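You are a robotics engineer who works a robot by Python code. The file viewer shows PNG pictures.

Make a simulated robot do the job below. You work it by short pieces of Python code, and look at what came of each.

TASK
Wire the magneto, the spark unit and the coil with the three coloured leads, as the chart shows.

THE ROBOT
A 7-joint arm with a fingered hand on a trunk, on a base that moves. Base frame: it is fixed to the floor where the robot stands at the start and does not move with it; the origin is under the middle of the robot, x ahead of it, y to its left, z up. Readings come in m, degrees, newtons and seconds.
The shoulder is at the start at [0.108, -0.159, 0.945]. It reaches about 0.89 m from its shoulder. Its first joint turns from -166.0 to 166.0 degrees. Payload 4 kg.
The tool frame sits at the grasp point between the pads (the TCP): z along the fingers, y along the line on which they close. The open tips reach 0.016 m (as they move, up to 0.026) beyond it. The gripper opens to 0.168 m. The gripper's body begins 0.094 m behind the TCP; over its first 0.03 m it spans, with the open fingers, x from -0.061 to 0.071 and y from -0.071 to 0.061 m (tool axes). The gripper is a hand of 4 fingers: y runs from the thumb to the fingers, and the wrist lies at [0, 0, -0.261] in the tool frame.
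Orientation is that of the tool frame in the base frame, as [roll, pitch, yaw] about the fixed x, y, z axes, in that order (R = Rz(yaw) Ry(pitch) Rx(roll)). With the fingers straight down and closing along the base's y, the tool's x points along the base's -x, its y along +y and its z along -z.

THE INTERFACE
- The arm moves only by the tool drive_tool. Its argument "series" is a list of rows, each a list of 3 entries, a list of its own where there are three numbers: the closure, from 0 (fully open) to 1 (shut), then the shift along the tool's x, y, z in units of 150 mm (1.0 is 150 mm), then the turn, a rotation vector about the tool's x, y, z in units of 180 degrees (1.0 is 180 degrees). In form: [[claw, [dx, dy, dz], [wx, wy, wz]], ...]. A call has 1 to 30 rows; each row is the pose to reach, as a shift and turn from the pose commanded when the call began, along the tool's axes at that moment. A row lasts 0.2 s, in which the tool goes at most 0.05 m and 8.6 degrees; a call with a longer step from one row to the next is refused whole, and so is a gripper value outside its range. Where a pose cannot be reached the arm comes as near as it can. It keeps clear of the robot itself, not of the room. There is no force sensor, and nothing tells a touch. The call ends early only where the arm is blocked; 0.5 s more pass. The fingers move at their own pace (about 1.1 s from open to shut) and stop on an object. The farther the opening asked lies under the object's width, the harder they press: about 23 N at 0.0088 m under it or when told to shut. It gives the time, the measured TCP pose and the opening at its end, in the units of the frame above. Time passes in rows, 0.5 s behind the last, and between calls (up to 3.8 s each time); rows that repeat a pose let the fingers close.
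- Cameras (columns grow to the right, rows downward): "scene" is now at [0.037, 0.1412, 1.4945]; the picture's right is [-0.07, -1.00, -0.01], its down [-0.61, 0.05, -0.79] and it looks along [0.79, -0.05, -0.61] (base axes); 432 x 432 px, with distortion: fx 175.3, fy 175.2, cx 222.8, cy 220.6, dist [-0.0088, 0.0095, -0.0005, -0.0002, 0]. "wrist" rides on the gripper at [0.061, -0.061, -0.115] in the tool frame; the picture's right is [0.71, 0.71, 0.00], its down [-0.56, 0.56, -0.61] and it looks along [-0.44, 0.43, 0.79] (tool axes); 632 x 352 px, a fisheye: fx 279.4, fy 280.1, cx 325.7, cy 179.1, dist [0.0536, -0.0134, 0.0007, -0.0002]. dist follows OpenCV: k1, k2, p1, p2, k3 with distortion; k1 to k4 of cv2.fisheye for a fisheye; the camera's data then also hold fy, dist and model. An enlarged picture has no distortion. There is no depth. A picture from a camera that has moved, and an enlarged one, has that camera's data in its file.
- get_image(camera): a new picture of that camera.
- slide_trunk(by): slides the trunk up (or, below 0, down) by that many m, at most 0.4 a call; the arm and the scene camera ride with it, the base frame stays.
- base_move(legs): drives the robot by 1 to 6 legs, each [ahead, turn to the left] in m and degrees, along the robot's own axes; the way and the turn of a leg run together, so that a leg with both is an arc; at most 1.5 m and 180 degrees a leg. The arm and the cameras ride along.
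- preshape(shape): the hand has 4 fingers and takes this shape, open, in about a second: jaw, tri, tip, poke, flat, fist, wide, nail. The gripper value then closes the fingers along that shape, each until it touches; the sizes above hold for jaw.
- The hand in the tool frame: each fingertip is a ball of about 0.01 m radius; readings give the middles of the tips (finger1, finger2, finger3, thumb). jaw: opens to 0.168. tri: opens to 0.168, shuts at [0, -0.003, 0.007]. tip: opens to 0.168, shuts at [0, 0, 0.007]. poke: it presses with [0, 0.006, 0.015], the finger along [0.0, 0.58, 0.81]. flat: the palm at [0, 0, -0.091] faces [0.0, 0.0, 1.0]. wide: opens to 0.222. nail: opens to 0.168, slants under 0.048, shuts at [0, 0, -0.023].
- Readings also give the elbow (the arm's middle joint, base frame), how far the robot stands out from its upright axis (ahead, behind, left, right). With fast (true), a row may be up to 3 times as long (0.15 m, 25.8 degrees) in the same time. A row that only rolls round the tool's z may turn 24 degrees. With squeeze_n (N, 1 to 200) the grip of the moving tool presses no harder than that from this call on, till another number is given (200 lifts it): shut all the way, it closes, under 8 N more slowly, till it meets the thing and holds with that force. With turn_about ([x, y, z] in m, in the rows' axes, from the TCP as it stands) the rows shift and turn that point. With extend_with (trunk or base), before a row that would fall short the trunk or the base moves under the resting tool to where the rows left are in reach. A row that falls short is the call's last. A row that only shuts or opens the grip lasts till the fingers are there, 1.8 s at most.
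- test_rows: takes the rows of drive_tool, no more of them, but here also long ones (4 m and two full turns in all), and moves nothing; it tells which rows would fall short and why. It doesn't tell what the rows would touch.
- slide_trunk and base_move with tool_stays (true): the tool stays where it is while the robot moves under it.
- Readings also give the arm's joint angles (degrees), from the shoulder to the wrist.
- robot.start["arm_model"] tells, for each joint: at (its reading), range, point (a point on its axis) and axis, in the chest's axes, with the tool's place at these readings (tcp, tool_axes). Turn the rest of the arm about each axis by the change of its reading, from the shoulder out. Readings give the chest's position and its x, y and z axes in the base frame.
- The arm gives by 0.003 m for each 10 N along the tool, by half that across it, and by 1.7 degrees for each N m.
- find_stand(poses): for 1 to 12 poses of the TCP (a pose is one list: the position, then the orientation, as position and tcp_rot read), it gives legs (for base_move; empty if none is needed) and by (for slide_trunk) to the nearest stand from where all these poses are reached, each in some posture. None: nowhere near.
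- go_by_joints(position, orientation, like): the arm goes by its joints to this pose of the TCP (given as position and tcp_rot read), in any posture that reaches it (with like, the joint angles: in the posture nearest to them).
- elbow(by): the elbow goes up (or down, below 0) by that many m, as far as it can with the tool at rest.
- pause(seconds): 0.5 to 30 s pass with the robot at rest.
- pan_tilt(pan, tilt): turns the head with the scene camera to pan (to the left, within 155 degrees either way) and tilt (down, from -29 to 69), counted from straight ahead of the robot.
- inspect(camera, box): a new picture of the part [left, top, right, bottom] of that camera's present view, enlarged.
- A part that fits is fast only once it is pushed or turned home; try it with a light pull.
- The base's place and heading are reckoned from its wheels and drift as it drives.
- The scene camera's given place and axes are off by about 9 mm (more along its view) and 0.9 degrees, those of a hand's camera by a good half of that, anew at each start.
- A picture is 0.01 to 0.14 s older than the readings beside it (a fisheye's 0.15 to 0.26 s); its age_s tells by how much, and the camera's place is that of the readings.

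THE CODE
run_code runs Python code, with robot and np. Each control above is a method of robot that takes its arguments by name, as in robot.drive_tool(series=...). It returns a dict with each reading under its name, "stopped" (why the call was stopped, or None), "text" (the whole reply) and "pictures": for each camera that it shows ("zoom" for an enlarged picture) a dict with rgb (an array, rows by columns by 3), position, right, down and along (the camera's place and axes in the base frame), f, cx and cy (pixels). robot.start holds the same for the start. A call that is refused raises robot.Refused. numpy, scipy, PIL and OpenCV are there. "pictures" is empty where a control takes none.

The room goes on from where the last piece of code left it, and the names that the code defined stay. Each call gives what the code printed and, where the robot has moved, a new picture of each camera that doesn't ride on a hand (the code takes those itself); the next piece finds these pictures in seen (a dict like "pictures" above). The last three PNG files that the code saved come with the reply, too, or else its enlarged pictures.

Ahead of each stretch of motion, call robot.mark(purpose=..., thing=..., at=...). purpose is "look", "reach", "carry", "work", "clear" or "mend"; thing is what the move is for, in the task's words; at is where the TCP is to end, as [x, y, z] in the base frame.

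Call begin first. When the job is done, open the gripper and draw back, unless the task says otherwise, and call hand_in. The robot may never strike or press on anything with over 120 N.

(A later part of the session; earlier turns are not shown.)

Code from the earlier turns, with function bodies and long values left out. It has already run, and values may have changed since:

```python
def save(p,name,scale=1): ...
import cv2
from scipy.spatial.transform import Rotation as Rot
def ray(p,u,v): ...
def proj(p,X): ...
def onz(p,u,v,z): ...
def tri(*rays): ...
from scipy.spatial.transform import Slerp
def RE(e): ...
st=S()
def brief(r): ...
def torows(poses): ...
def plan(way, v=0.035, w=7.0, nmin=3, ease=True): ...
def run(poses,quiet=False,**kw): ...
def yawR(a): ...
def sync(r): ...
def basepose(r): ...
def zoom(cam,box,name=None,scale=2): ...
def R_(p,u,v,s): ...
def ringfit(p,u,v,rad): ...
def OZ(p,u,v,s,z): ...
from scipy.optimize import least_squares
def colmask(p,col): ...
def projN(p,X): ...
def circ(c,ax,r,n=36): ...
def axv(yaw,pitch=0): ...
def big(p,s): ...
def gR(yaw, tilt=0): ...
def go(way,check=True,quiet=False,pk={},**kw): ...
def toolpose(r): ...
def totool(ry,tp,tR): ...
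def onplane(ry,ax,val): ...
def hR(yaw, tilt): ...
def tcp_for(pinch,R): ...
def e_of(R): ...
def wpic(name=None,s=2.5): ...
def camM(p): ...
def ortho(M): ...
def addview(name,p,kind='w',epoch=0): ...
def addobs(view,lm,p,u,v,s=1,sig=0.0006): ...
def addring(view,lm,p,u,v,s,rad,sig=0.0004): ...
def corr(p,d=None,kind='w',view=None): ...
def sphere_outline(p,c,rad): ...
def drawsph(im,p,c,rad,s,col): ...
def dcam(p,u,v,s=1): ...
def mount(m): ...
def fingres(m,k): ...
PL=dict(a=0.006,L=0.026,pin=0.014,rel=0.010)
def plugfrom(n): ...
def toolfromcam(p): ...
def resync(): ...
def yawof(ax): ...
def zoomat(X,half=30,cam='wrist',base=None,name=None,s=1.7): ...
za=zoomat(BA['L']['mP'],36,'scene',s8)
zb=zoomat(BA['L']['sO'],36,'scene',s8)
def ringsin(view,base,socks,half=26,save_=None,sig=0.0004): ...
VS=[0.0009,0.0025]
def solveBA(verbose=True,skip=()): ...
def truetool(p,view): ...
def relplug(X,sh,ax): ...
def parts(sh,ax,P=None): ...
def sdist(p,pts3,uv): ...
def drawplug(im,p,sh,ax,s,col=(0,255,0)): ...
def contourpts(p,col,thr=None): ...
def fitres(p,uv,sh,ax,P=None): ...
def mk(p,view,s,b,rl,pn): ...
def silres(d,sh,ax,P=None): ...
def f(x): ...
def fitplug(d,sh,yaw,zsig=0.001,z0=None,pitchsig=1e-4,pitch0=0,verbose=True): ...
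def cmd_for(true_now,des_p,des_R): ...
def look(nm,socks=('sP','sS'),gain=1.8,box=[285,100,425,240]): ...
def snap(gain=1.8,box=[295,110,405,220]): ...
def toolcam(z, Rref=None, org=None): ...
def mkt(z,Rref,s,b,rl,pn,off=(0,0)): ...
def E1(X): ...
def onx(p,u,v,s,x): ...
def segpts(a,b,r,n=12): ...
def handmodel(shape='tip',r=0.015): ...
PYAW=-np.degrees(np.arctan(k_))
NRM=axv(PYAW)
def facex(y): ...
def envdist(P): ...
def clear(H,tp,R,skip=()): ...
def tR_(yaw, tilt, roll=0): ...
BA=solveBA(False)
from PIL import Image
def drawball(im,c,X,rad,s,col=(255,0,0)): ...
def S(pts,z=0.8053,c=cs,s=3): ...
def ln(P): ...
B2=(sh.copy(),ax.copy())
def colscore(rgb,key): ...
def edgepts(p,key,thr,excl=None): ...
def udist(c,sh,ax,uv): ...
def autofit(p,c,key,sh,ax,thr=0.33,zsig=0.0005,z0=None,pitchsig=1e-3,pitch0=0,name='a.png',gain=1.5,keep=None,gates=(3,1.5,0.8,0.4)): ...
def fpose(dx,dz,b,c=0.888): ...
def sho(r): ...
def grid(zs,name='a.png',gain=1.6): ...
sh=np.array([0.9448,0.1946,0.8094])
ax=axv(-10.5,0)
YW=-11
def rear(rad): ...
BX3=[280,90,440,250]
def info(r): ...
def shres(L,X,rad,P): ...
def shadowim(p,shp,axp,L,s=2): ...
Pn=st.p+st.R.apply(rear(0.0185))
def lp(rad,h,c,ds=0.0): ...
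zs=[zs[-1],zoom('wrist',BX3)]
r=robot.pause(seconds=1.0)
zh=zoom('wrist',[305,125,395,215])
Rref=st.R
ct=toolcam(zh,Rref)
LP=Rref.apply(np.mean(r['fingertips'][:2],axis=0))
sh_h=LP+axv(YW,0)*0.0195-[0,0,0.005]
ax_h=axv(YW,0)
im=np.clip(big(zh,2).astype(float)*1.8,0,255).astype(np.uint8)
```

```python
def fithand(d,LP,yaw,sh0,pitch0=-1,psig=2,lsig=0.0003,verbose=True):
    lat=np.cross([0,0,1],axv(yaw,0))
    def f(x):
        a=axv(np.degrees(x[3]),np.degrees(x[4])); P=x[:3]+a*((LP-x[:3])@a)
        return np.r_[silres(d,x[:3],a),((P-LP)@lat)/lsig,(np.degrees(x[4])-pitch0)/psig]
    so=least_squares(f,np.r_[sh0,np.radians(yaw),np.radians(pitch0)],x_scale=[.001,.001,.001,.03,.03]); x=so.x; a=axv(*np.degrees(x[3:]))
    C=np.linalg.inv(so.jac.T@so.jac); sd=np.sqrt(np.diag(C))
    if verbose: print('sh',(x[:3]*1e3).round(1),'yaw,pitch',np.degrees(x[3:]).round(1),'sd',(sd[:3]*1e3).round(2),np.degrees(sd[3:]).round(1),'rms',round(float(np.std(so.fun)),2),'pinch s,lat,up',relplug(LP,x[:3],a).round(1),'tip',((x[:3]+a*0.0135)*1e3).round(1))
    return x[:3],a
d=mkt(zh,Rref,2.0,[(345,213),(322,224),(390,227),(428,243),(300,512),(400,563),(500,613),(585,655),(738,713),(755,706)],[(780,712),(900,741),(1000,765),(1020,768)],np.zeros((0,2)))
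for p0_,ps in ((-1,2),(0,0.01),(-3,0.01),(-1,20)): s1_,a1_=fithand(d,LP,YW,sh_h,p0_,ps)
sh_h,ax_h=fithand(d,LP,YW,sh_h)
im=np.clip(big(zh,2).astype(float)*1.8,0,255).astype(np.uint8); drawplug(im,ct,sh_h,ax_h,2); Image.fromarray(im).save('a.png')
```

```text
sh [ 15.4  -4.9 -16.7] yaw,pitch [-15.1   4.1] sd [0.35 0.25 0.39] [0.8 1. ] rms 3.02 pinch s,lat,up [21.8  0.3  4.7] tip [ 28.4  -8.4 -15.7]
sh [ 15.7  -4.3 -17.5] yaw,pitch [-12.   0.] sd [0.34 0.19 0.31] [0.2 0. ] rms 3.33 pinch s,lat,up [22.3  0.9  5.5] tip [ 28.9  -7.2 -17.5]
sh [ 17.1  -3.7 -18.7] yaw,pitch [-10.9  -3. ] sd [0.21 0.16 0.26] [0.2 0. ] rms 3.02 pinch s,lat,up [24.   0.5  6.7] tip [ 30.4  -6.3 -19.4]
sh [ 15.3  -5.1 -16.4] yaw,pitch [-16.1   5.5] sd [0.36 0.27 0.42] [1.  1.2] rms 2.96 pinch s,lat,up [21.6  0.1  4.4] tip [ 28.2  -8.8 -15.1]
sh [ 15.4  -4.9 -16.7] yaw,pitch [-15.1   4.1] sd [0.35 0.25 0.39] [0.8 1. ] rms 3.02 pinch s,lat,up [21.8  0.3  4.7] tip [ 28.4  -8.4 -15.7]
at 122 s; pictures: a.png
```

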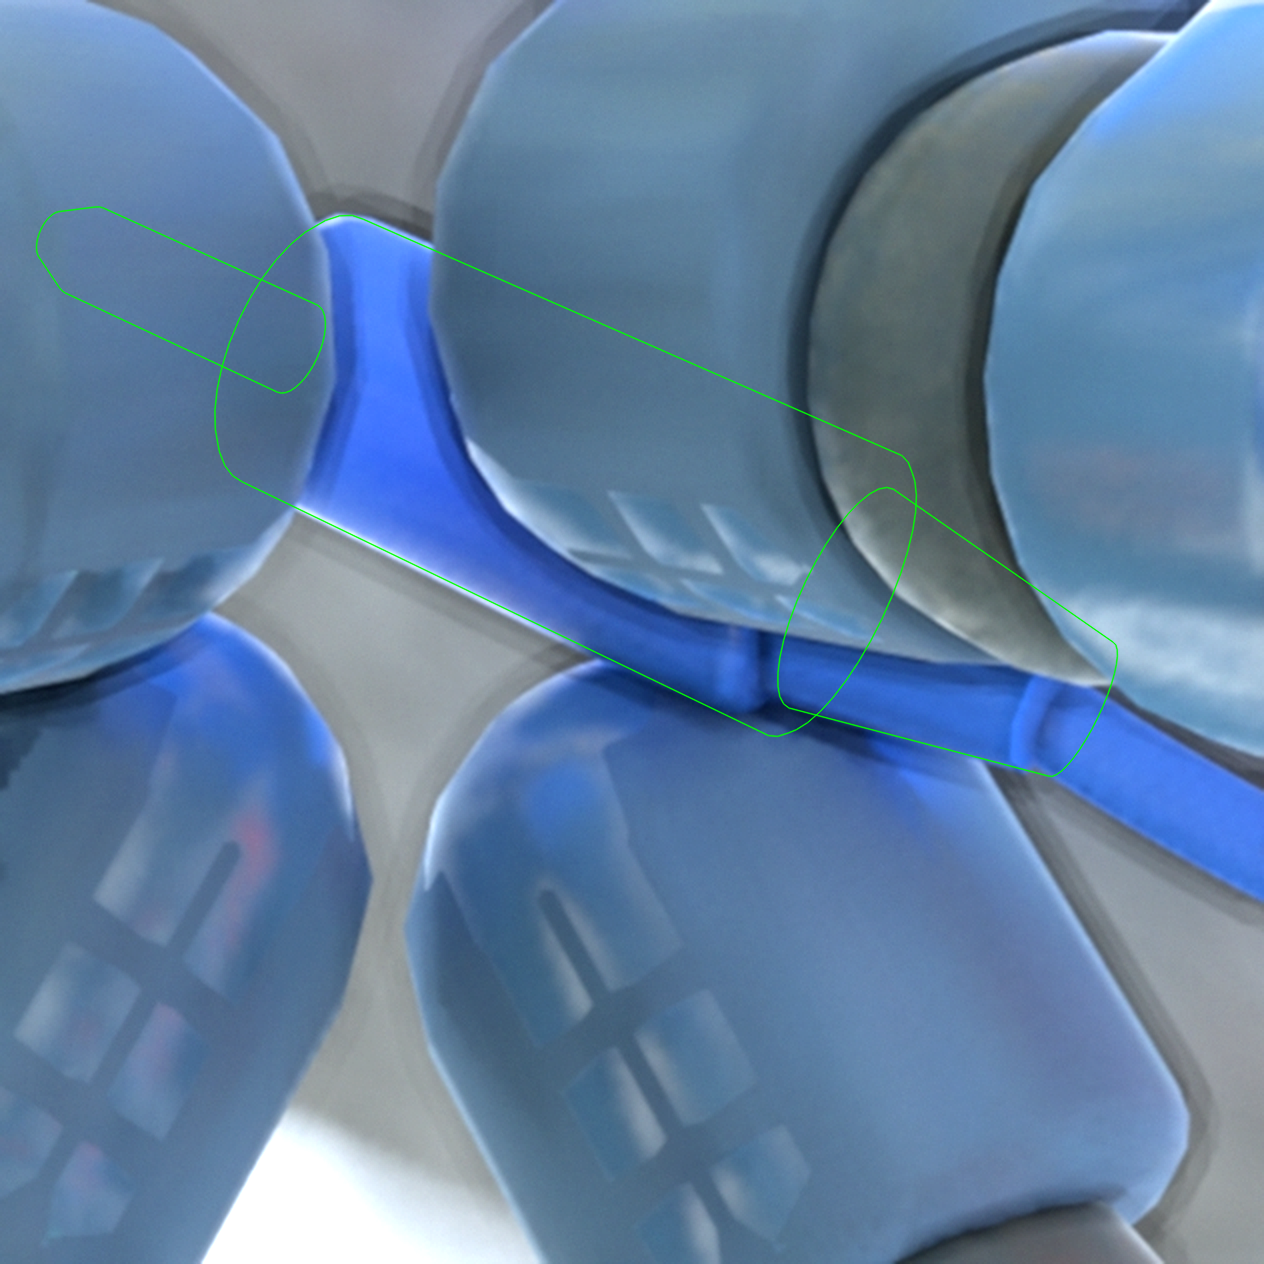

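```python
def arcres(c,sh,ax,s,rad,uv):
    e1=np.cross(ax,[0,0,1.]); e1/=np.linalg.norm(e1); e2=np.cross(ax,e1); t=np.linspace(0,2*np.pi,241)
    P=sh-ax*s+rad*(np.outer(np.cos(t),e1)+np.outer(np.sin(t),e2)); n=P-(sh-ax*s)
    vis=np.einsum('ij,ij->i',n,c['position']-P)>-0.0001; Q=projN(c,P); out=[]
    for q in uv:
        dd=np.linalg.norm(Q[:-1]-q,axis=1)+1e4*(~vis[:-1]); i=dd.argmin(); tg=Q[i+1]-Q[i-1 if i else -2]; tg/=np.linalg.norm(tg); out.append(tg[0]*(q-Q[i])[1]-tg[1]*(q-Q[i])[0])
    return np.array(out)/c['f']*0.15/0.00012
def U2(pts,s=2.0): return (np.array(pts,float).reshape(-1,2)+.5)/s-.5
def fithand(d,LP,yaw,sh0,pitch0=-1,psig=2,lsig=0.0003,arcs=(),verbose=True):
    lat=np.cross([0,0,1],axv(yaw,0))
    def f(x):
        a=axv(np.degrees(x[3]),np.degrees(x[4])); P=x[:3]+a*((LP-x[:3])@a)
        return np.r_[silres(d,x[:3],a),np.concatenate([arcres(d[0],x[:3],a,*k) for k in arcs]) if arcs else [],((P-LP)@lat)/lsig,(np.degrees(x[4])-pitch0)/psig]
    so=least_squares(f,np.r_[sh0,np.radians(yaw),np.radians(pitch0)],x_scale=[.001,.001,.001,.03,.03],diff_step=1e-3); x=so.x; a=axv(*np.degrees(x[3:]))
    sd=np.sqrt(np.diag(np.linalg.inv(so.jac.T@so.jac)))
    if verbose: print('sh',(x[:3]*1e3).round(1),'yaw,pitch',np.degrees(x[3:]).round(1),'sd',(sd[:3]*1e3).round(2),np.degrees(sd[3:]).round(1),'rms',round(float(np.std(so.fun)),2),'pinch s,lat,up',relplug(LP,x[:3],a).round(1),'tip',((x[:3]+a*0.0135)*1e3).round(1))
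    return x[:3],a
d=mkt(zh,Rref,2.0,[(345,213),(322,224),(390,227),(428,243),(300,512),(400,563),(500,613),(585,655),(730,711)],[(780,712),(900,741),(1000,765)],np.zeros((0,2)))
arcs=[(PL['L'],PL['r1'],U2([(762,640),(758,665),(762,695)])),(PL['L']+PL['rel'],PL['r2'],U2([(1020,745),(1026,712),(1040,685)]))]
for p0_,ps in ((0.01,0.01),(-3,0.01),(-1,20),(-1,2)): s1_,a1_=fithand(d,LP,YW,sh_h,p0_,ps,arcs=arcs)
sh_h,ax_h=s1_,a1_
im=np.clip(big(zh,2).astype(float)*1.8,0,255).astype(np.uint8); drawplug(im,ct,sh_h,ax_h,2); Image.fromarray(im).save('a.png')
```

```text
sh [ 15.6  -4.4 -17.4] yaw,pitch [-12.4   0. ] sd [0.17 0.13 0.22] [0.2 0. ] rms 1.68 pinch s,lat,up [22.3  0.8  5.4] tip [ 28.8  -7.3 -17.4]
sh [ 14.3  -4.7 -16.9] yaw,pitch [-10.  -3.] sd [0.19 0.15 0.24] [0.2 0. ] rms 2.64 pinch s,lat,up [21.2  2.2  5. ] tip [ 27.6  -7.  -17.6]
sh [ 16.1  -4.4 -17.5] yaw,pitch [-13.3   1.2] sd [0.24 0.16 0.24] [0.4 0.5] rms 1.59 pinch s,lat,up [22.6  0.3  5.5] tip [ 29.2  -7.5 -17.2]
sh [ 16.   -4.4 -17.5] yaw,pitch [-13.2   1.1] sd [0.24 0.16 0.24] [0.4 0.5] rms 1.59 pinch s,lat,up [22.6  0.4  5.5] tip [ 29.2  -7.5 -17.2]
at 122 s; pictures: a.png
```

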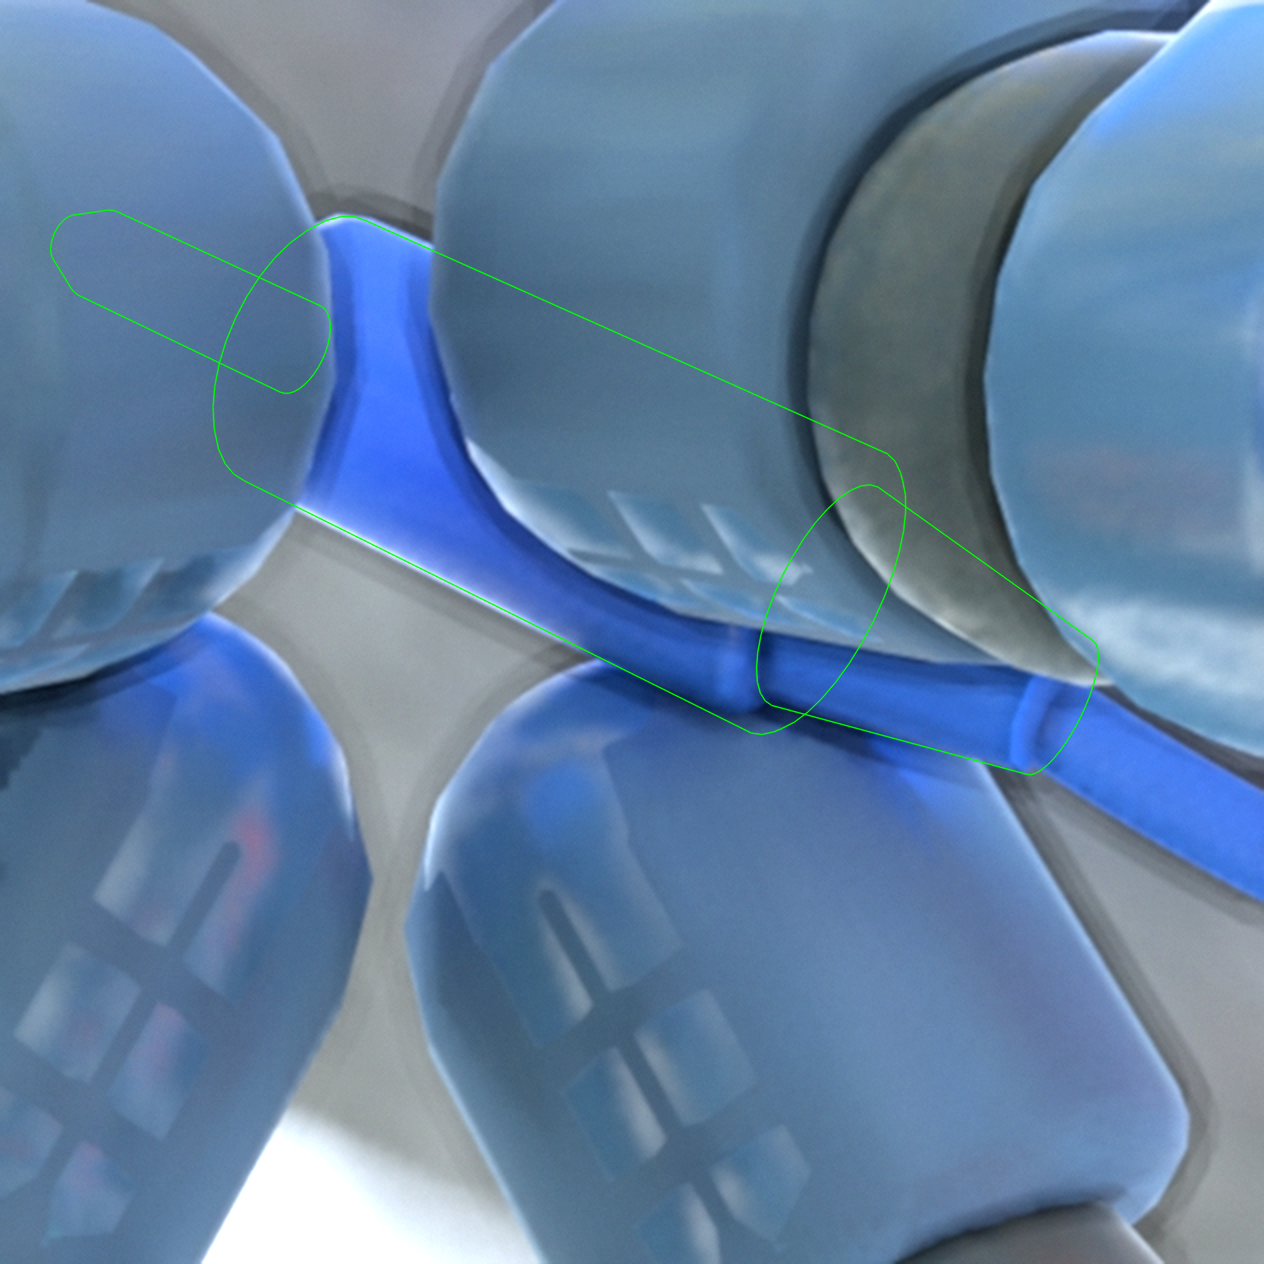

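```python
def align(ax_now,Rnow):
    # turn that brings the plug's axis onto the socket's, with no roll
    y0,p0=yawof(ax_now),np.degrees(np.arcsin(ax_now[2]))
    return Rot.from_euler('z',PYAW,degrees=True)*Rot.from_euler('y',p0,degrees=True)*Rot.from_euler('z',-y0,degrees=True)*Rnow
INS=axv(PYAW,0); print(PYAW,NRM)
ax_h=axv(-12.7,0.5); sh_h=np.array([15.8,-4.4,-17.45])*1e-3
tipT=Rref.inv().apply(sh_h+ax_h*0.0135); axT=Rref.inv().apply(ax_h)
Rins=align(ax_h,Rref); print(Rins.apply(axT))
def at(sock,gap,R=None,off=(0,0,0)): R=R or Rins; return BA['L'][sock]-INS*gap+np.array(off)-R.apply(tipT)
pre=at('mP',0.012)
H=handmodel('jaw',0.016); print(clear(H,pre,Rins),clear(H,at('mP',-0.008),Rins))
robot.mark(purpose='carry',thing='blue lead plug',at=list(at('mP',-0.008)))
mid=st.p*0.45+pre*0.55; mid[2]=st.p[2]+0.012
r=go([(mid,Slerp([0,1],Rot.concatenate([st.R,Rins]))(0.6),st.c),(pre,Rins,st.c)],pk=dict(v=0.012,w=4))
w22=wpic('a.png',2); zh2=zoom('wrist',[305,125,395,215]); im=np.clip(big(zh2,1.6).astype(float)*1.8,0,255).astype(np.uint8); drawplug(im,toolcam(zh2,Rref),sh_h,ax_h,1.6); Image.fromarray(im).save('b.png')
```

```text
-1.1209976212312214 [ 0.9998 -0.0196  0.    ]
[ 0.9998 -0.0196 -0.    ]
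(np.float64(17.4), 'mag') (np.float64(-2.6), 'mag')
t 124.1 pos [1.0179, 0.2043, 0.8648] rot [-150.0, 26.8, -127.4] w 0.0197 stopped None
  q [55.2, -81.2, 27.8, 105.4, 8.7, 8.1, -125.3] elbow [0.6251, 0.1571, 1.2369] base [0.3505, 0.2887, -11.9] trunk [-0.508, 0.082]
  tips [[0.0187, -0.0008, 0.0055], [-0.0012, 0.0183, 0.005], [-0.0123, 0.0003, 0.0046], [-0.0003, -0.0143, 0.0044]]
  err mm [-0.7006 -0.5544 -0.6866] deg [ 0.1699  0.1262 -0.2172]
at 124 s; pictures: scene, a.png, b.png
```

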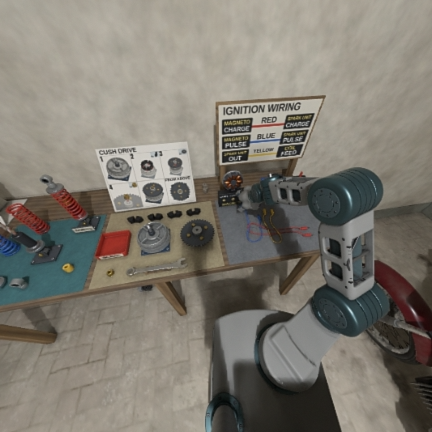

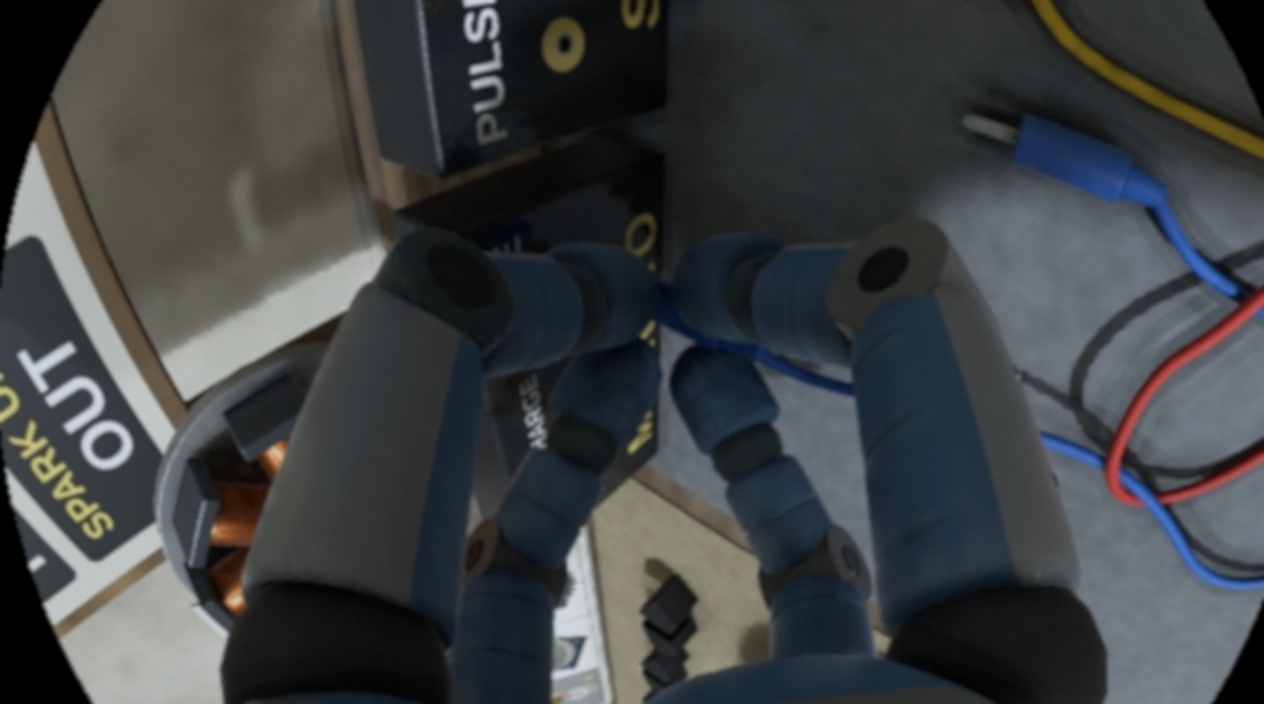

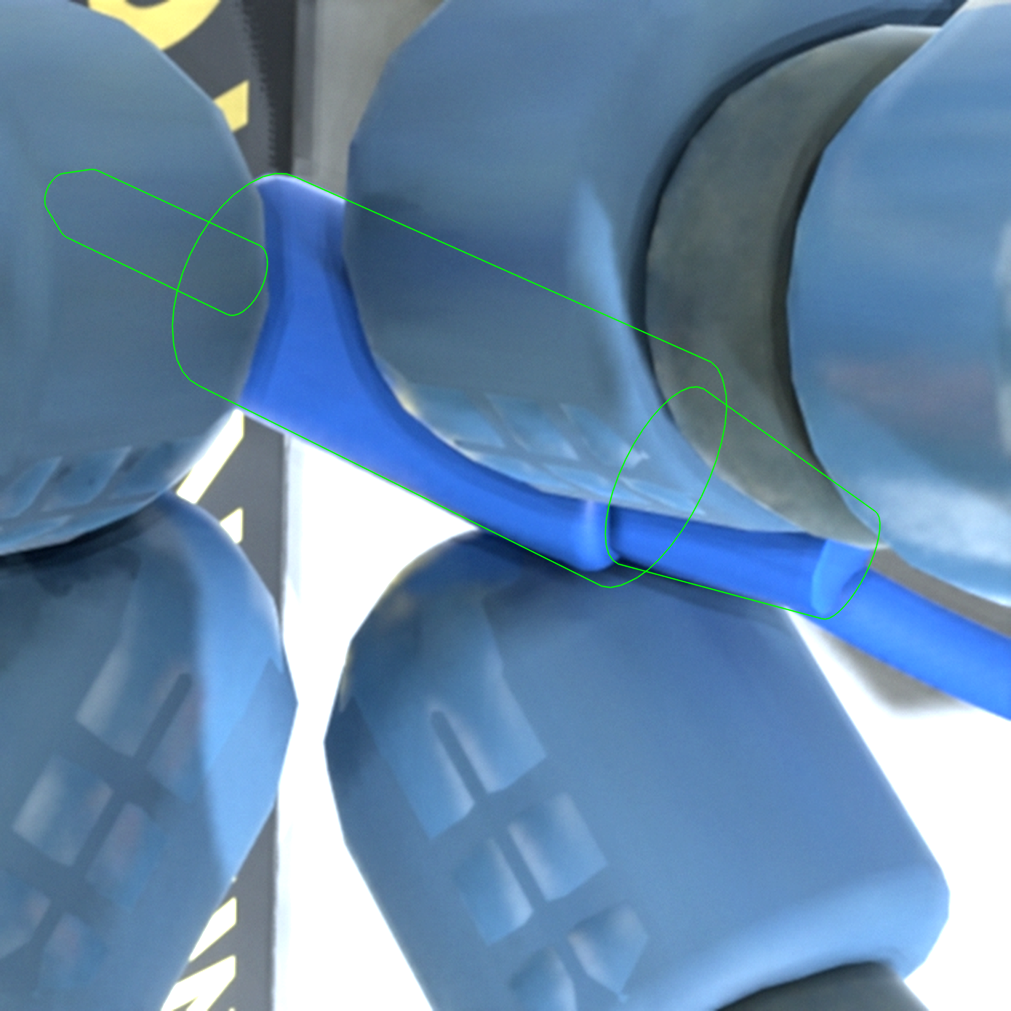

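```python
print(list(BA['L']), VS)
addview('w22',w22); ringsin('w22',w22,('sP',),save_='a.png')
zc=zoom('wrist',[300,30,370,100]); im=np.clip(big(zc,1.6).astype(float)*3,0,255).astype(np.uint8)
for n in ('spBL','magBR'):
    uv=(projN(corr(zc),BA['L'][n])+.5)*1.6-.5; cv2.drawMarker(im,tuple(int(x) for x in uv),(0,255,0),cv2.MARKER_TILTED_CROSS,14); print(n,uv)
Image.fromarray(im).save('b.png')
```

```text
['b1e', 'b1t', 'b2e', 'b2t', 'cE', 'cF', 'mC', 'mL', 'mP', 'magBL', 'magBR', 'r1e', 'r1t', 'r2e', 'r2t', 'sC', 'sO', 'sP', 'sS', 'spBL', 'y1e', 'y1t', 'y2e', 'y2t'] [0.0009, 0.0025]
sP offset mm [-2.3083  0.035 ]
spBL [527.0811 369.8313]
magBR [513.1098 697.2087]
at 124 s; pictures: a.png, b.png
```

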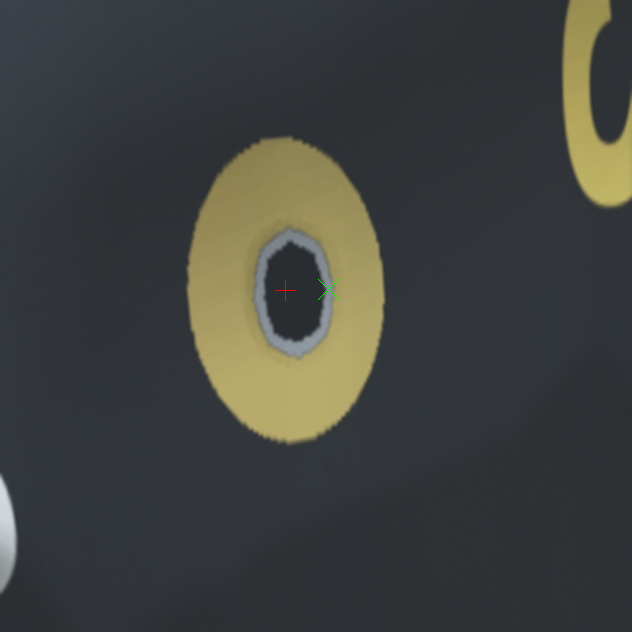

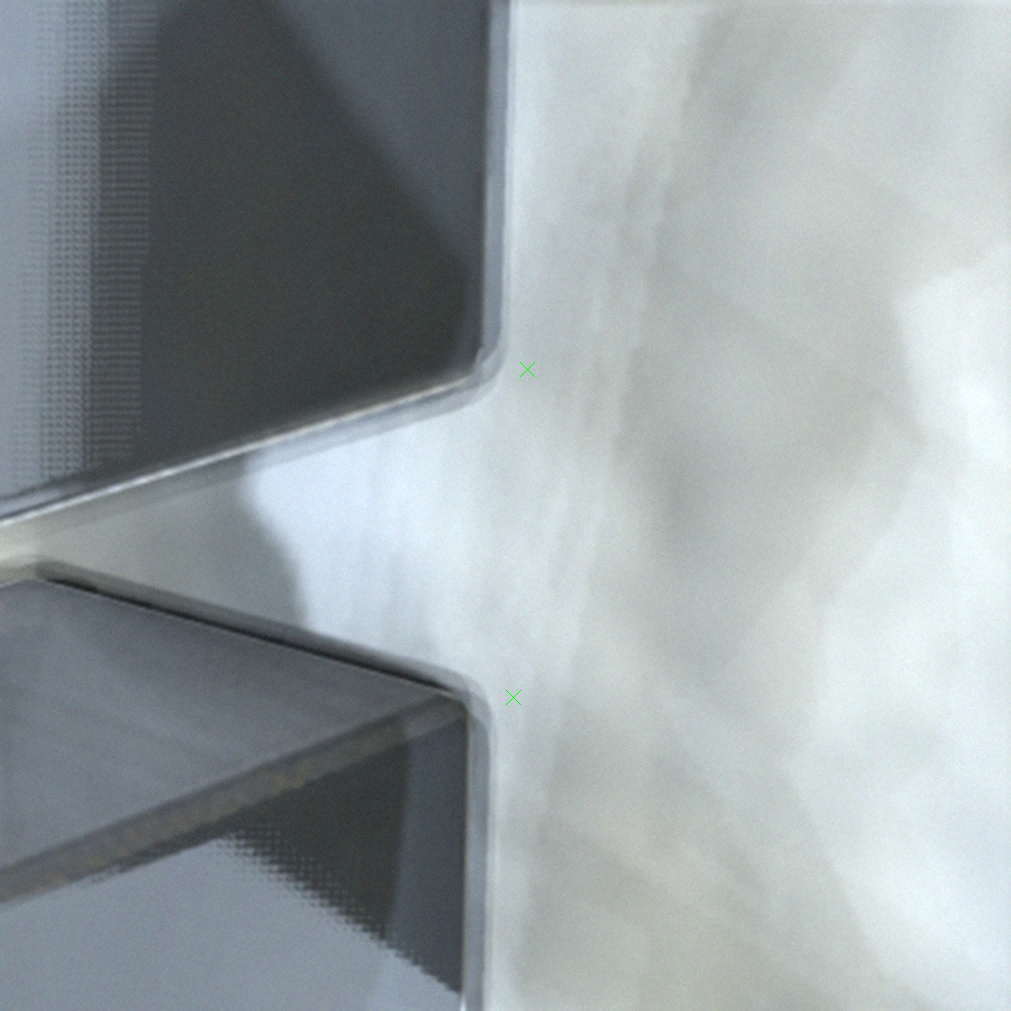

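```python
addobs('w22','spBL',zc,484,372,1.6); addobs('w22','magBR',zc,468,700,1.6)
print('cam',toolfromcam(w22)[0],'cmd',st.p, np.degrees((toolfromcam(w22)[1]*st.R.inv()).as_rotvec()))
zb2=zoomat(B2[0]-B2[1]*0.012,40,'wrist',w22); print(autofit(zb2,corr(zb2),'b',*B2,zsig=0.003,name='a.png',gain=2.0))
BA2=solveBA(True); BAold=BA; BA=BA2
tt,RR=truetool(w22,'w22'); print('true tool',tt,(tt-st.p)*1e3,np.degrees((RR*st.R.inv()).as_rotvec()))
print('tip-sock',(tt+RR.apply(tipT)-BA['L']['mP'])*1e3, (BA['L']['mP']-BAold['L']['mP'])*1e3)
print(autofit(zb2,corr(zb2,view='w22'),'b',*B2,zsig=0.003,name=None))
```

```text
cam [1.0174 0.2043 0.8639] cmd [1.0186 0.2049 0.8655] [ 0.1509  0.15   -0.322 ]
plug [0.9481 0.1565 0.8128] yaw,pitch [ 4.5 -0. ] n 89 rms mm 0.13
(array([0.9481, 0.1565, 0.8128]), array([ 0.997 ,  0.0778, -0.    ]))
cost 35.52699073835548 n 119
wrist mount mm [-1.364  -1.5749  5.3919] +- [0.2299 0.6578 1.3367] deg [-0.1004 -0.243  -0.0571] +- [0.0854 0.0826 0.071 ]
zt,zs,x0,k [0.8032 0.8478 1.0588 0.0194] +- [0.0008 0.0008 0.0009 0.0023]
kn [ 0.0618 -0.0429  0.0109  0.0111]
w14 [-0.5017  0.4053  0.6089] [-0.0329 -0.0639  0.0281]
w15 [0.1294 0.2529 0.1334] [-0.0334  0.0109  0.0063]
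w17 [0.8451 0.7811 0.4191] [ 0.0201 -0.0297 -0.0647]
w19 [-0.7272 -0.3249 -0.0767] [-0.0213  0.0228  0.0309]
w20 [ 0.0765 -0.4536  0.247 ] [ 0.0683 -0.0456  0.0502]
w22 [ 1.7373 -0.237   0.3084] [0.0126 0.0662 0.0374]
true tool [1.0162 0.2042 0.8624] [-2.3853 -0.6272 -3.0743] [ 0.1336  0.2251 -0.3212]
tip-sock [-14.9167  -0.8123  -3.1175] [ 0.4561  0.2947 -0.0768]
plug [0.9482 0.1565 0.8121] yaw,pitch [ 4. -0.] n 83 rms mm 0.14
(array([0.9482, 0.1565, 0.8121]), array([ 0.9976,  0.0695, -0.    ]))
at 124 s; pictures: a.png
```

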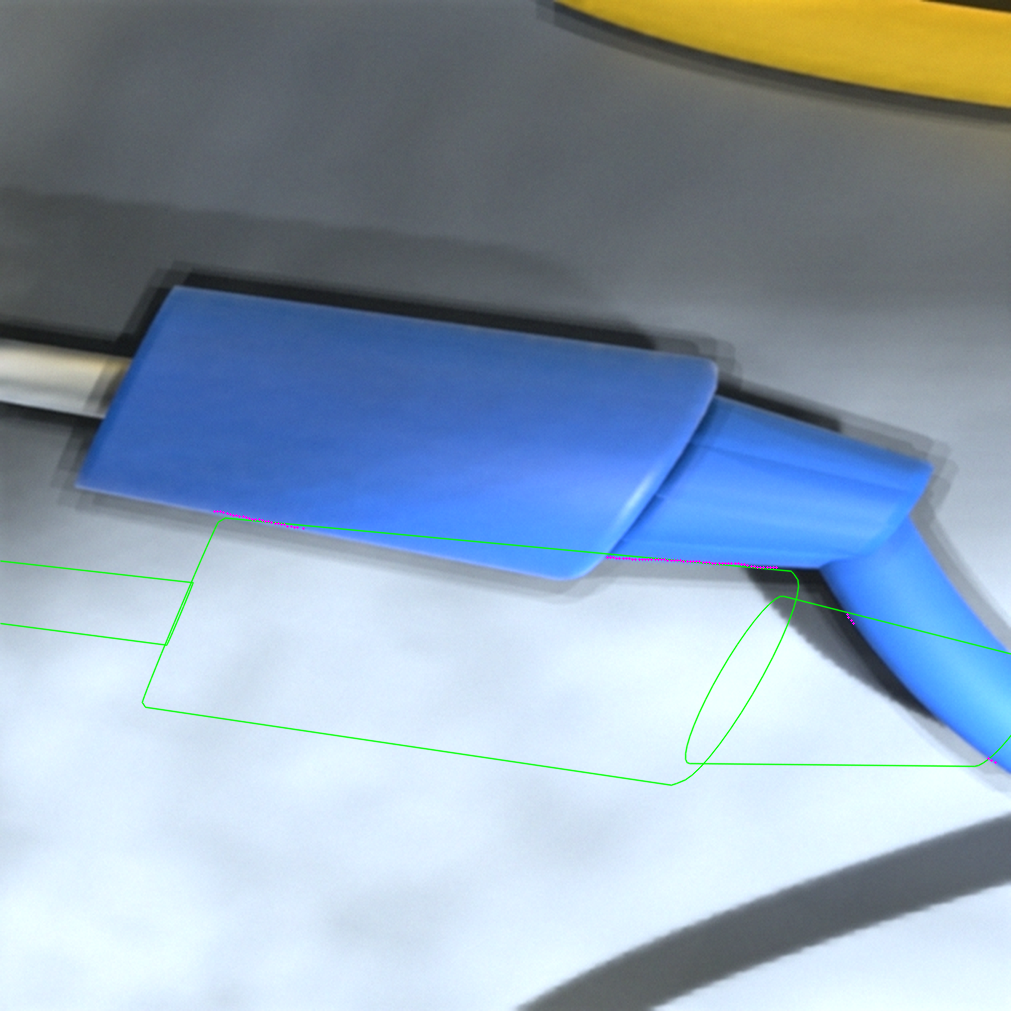

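```python
names=['zA','zB','zC','zH','zD','za','zb','z8','z9','wA','wB','cA','cB','w5a','w6a','w8b']
ims=[]
for n in names:
    p=globals()[n]; im=np.array(Image.fromarray(p['rgb']).resize((400,400))); cv2.putText(im,n,(5,25),0,0.9,(255,0,0),2); ims.append(im)
Image.fromarray(np.vstack([np.hstack(ims[i:i+4]) for i in range(0,16,4)])).save('a.png')
ims=[]
for n in ['w5','w6','w8','w17','w19','w21']:
    im=globals()[n]['rgb'].copy(); cv2.putText(im,n,(5,25),0,0.9,(255,0,0),2); ims.append(im)
Image.fromarray(np.vstack([np.hstack(ims[i:i+2]) for i in range(0,6,2)])).save('b.png')
```

```text
at 124 s; pictures: a.png, b.png
```

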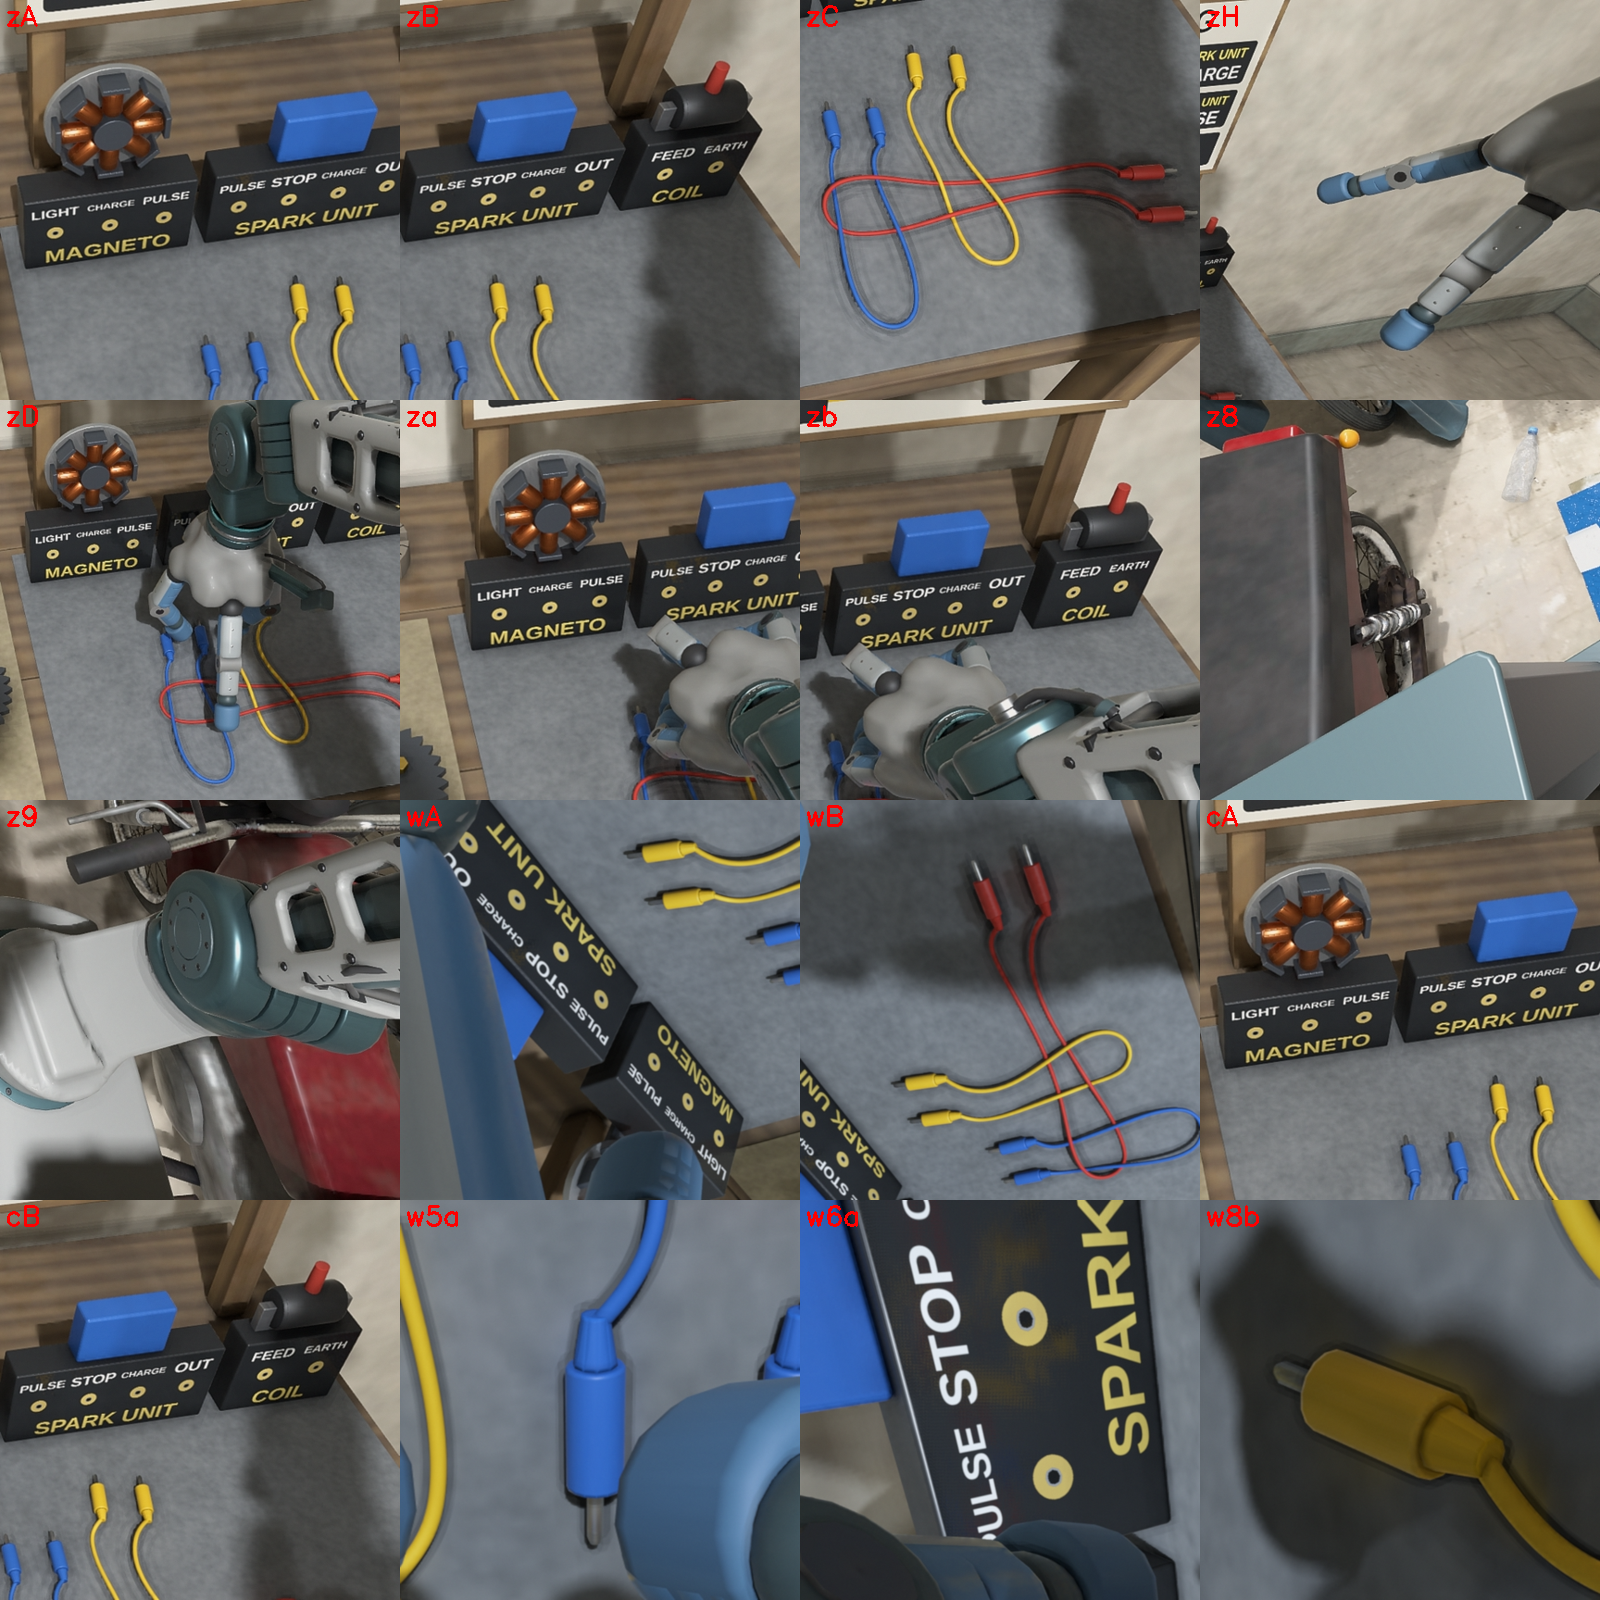

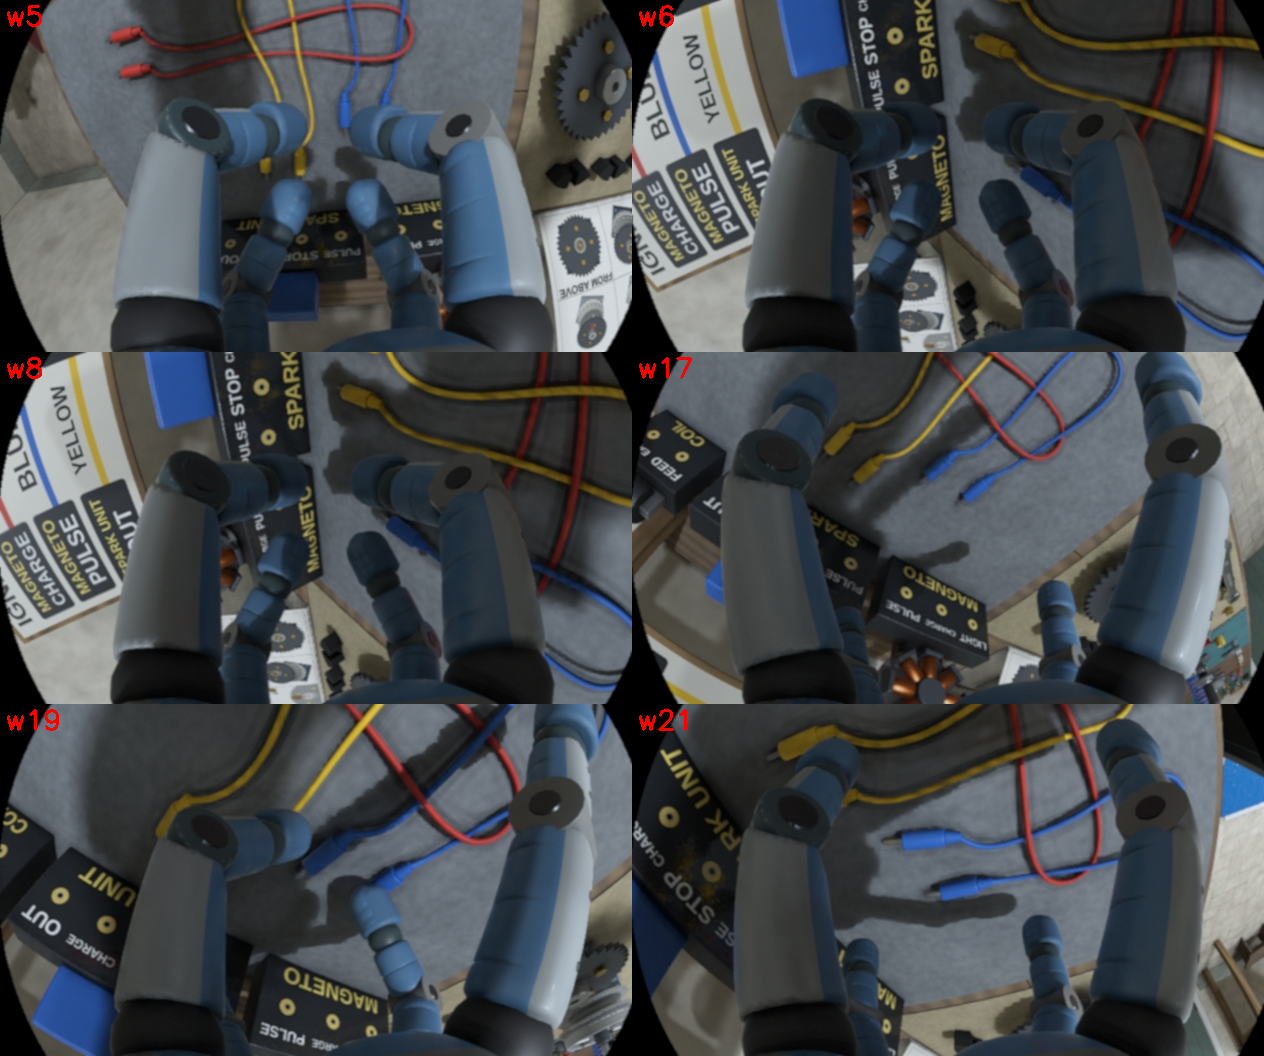

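```python
PX=4.0; YS=0.335-np.arange(int(0.50*PX*1e3))/PX*1e-3; ZS=0.895-np.arange(int(0.095*PX*1e3))/PX*1e-3
def facepts(y,z): return np.stack([BA['x0']+BA['k']*(y-0.1),y,z],-1)
YY,ZZ=np.meshgrid(YS,ZS); FP=facepts(YY,ZZ)
def projF(c,P):
    if c.get('model')!='fisheye': return projN(c,P)
    Q=(P-c['position'])@np.array([c['right'],c['down'],c['along']]).T; rr=np.hypot(Q[:,0],Q[:,1]); th=np.arctan2(rr,Q[:,2]); k=c['dist']
    td=th*(1+k[0]*th**2+k[1]*th**4+k[2]*th**6+k[3]*th**8)/np.maximum(rr,1e-9)
    return np.c_[c['f']*Q[:,0]*td+c['cx'],c['fy']*Q[:,1]*td+c['cy']]
def rect(c):
    uv=projF(c,FP.reshape(-1,3)).reshape(FP.shape[0],-1,2).astype(np.float32)
    return cv2.remap(c['rgb'],uv[...,0],uv[...,1],cv2.INTER_CUBIC,borderValue=0)
def ringoff(im,n):
    L=BA['L'][n]; u=(YS[0]-L[1])*PX*1e3; v=(ZS[0]-L[2])*PX*1e3; yy,xx=np.mgrid[:im.shape[0],:im.shape[1]]
    f=im.astype(float); w=np.clip((f[...,0]+f[...,1])/2-f[...,2]-15,0,45)*(np.hypot(xx-u,yy-v)<10*PX)
    return np.array([(w*xx).sum()/w.sum()-u,(w*yy).sum()/w.sum()-v])/PX
A_=rect(corr(za,kind='s',view='s8')); B_=rect(corr(zb,kind='s',view='s8'))
print([ringoff(A_,n).round(2) for n in ('mL','mC','mP','sP','sS')],[ringoff(B_,n).round(2) for n in ('sP','sS','sC','sO','cF','cE')])
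cut=int((YS[0]-0.168)*PX*1e3); TEX=np.hstack([A_[:,:cut],B_[:,cut:]])
W_=rect(corr(w22,view='w22'))
Image.fromarray(np.vstack([TEX,np.clip(W_*1.5,0,255).astype(np.uint8)])).save('a.png')
```

```text
[array([-0.06, -0.12]), array([-0.  , -0.04]), array([0.05, 0.  ]), array([0.14, 0.07]), array([0.1 , 0.16])] [array([-0.02, -0.24]), array([-0.09, -0.16]), array([ 0.06, -0.21]), array([-0.07, -0.1 ]), array([ 0.18, -0.05]), array([0.32, 0.01])]
at 124 s; pictures: a.png
```

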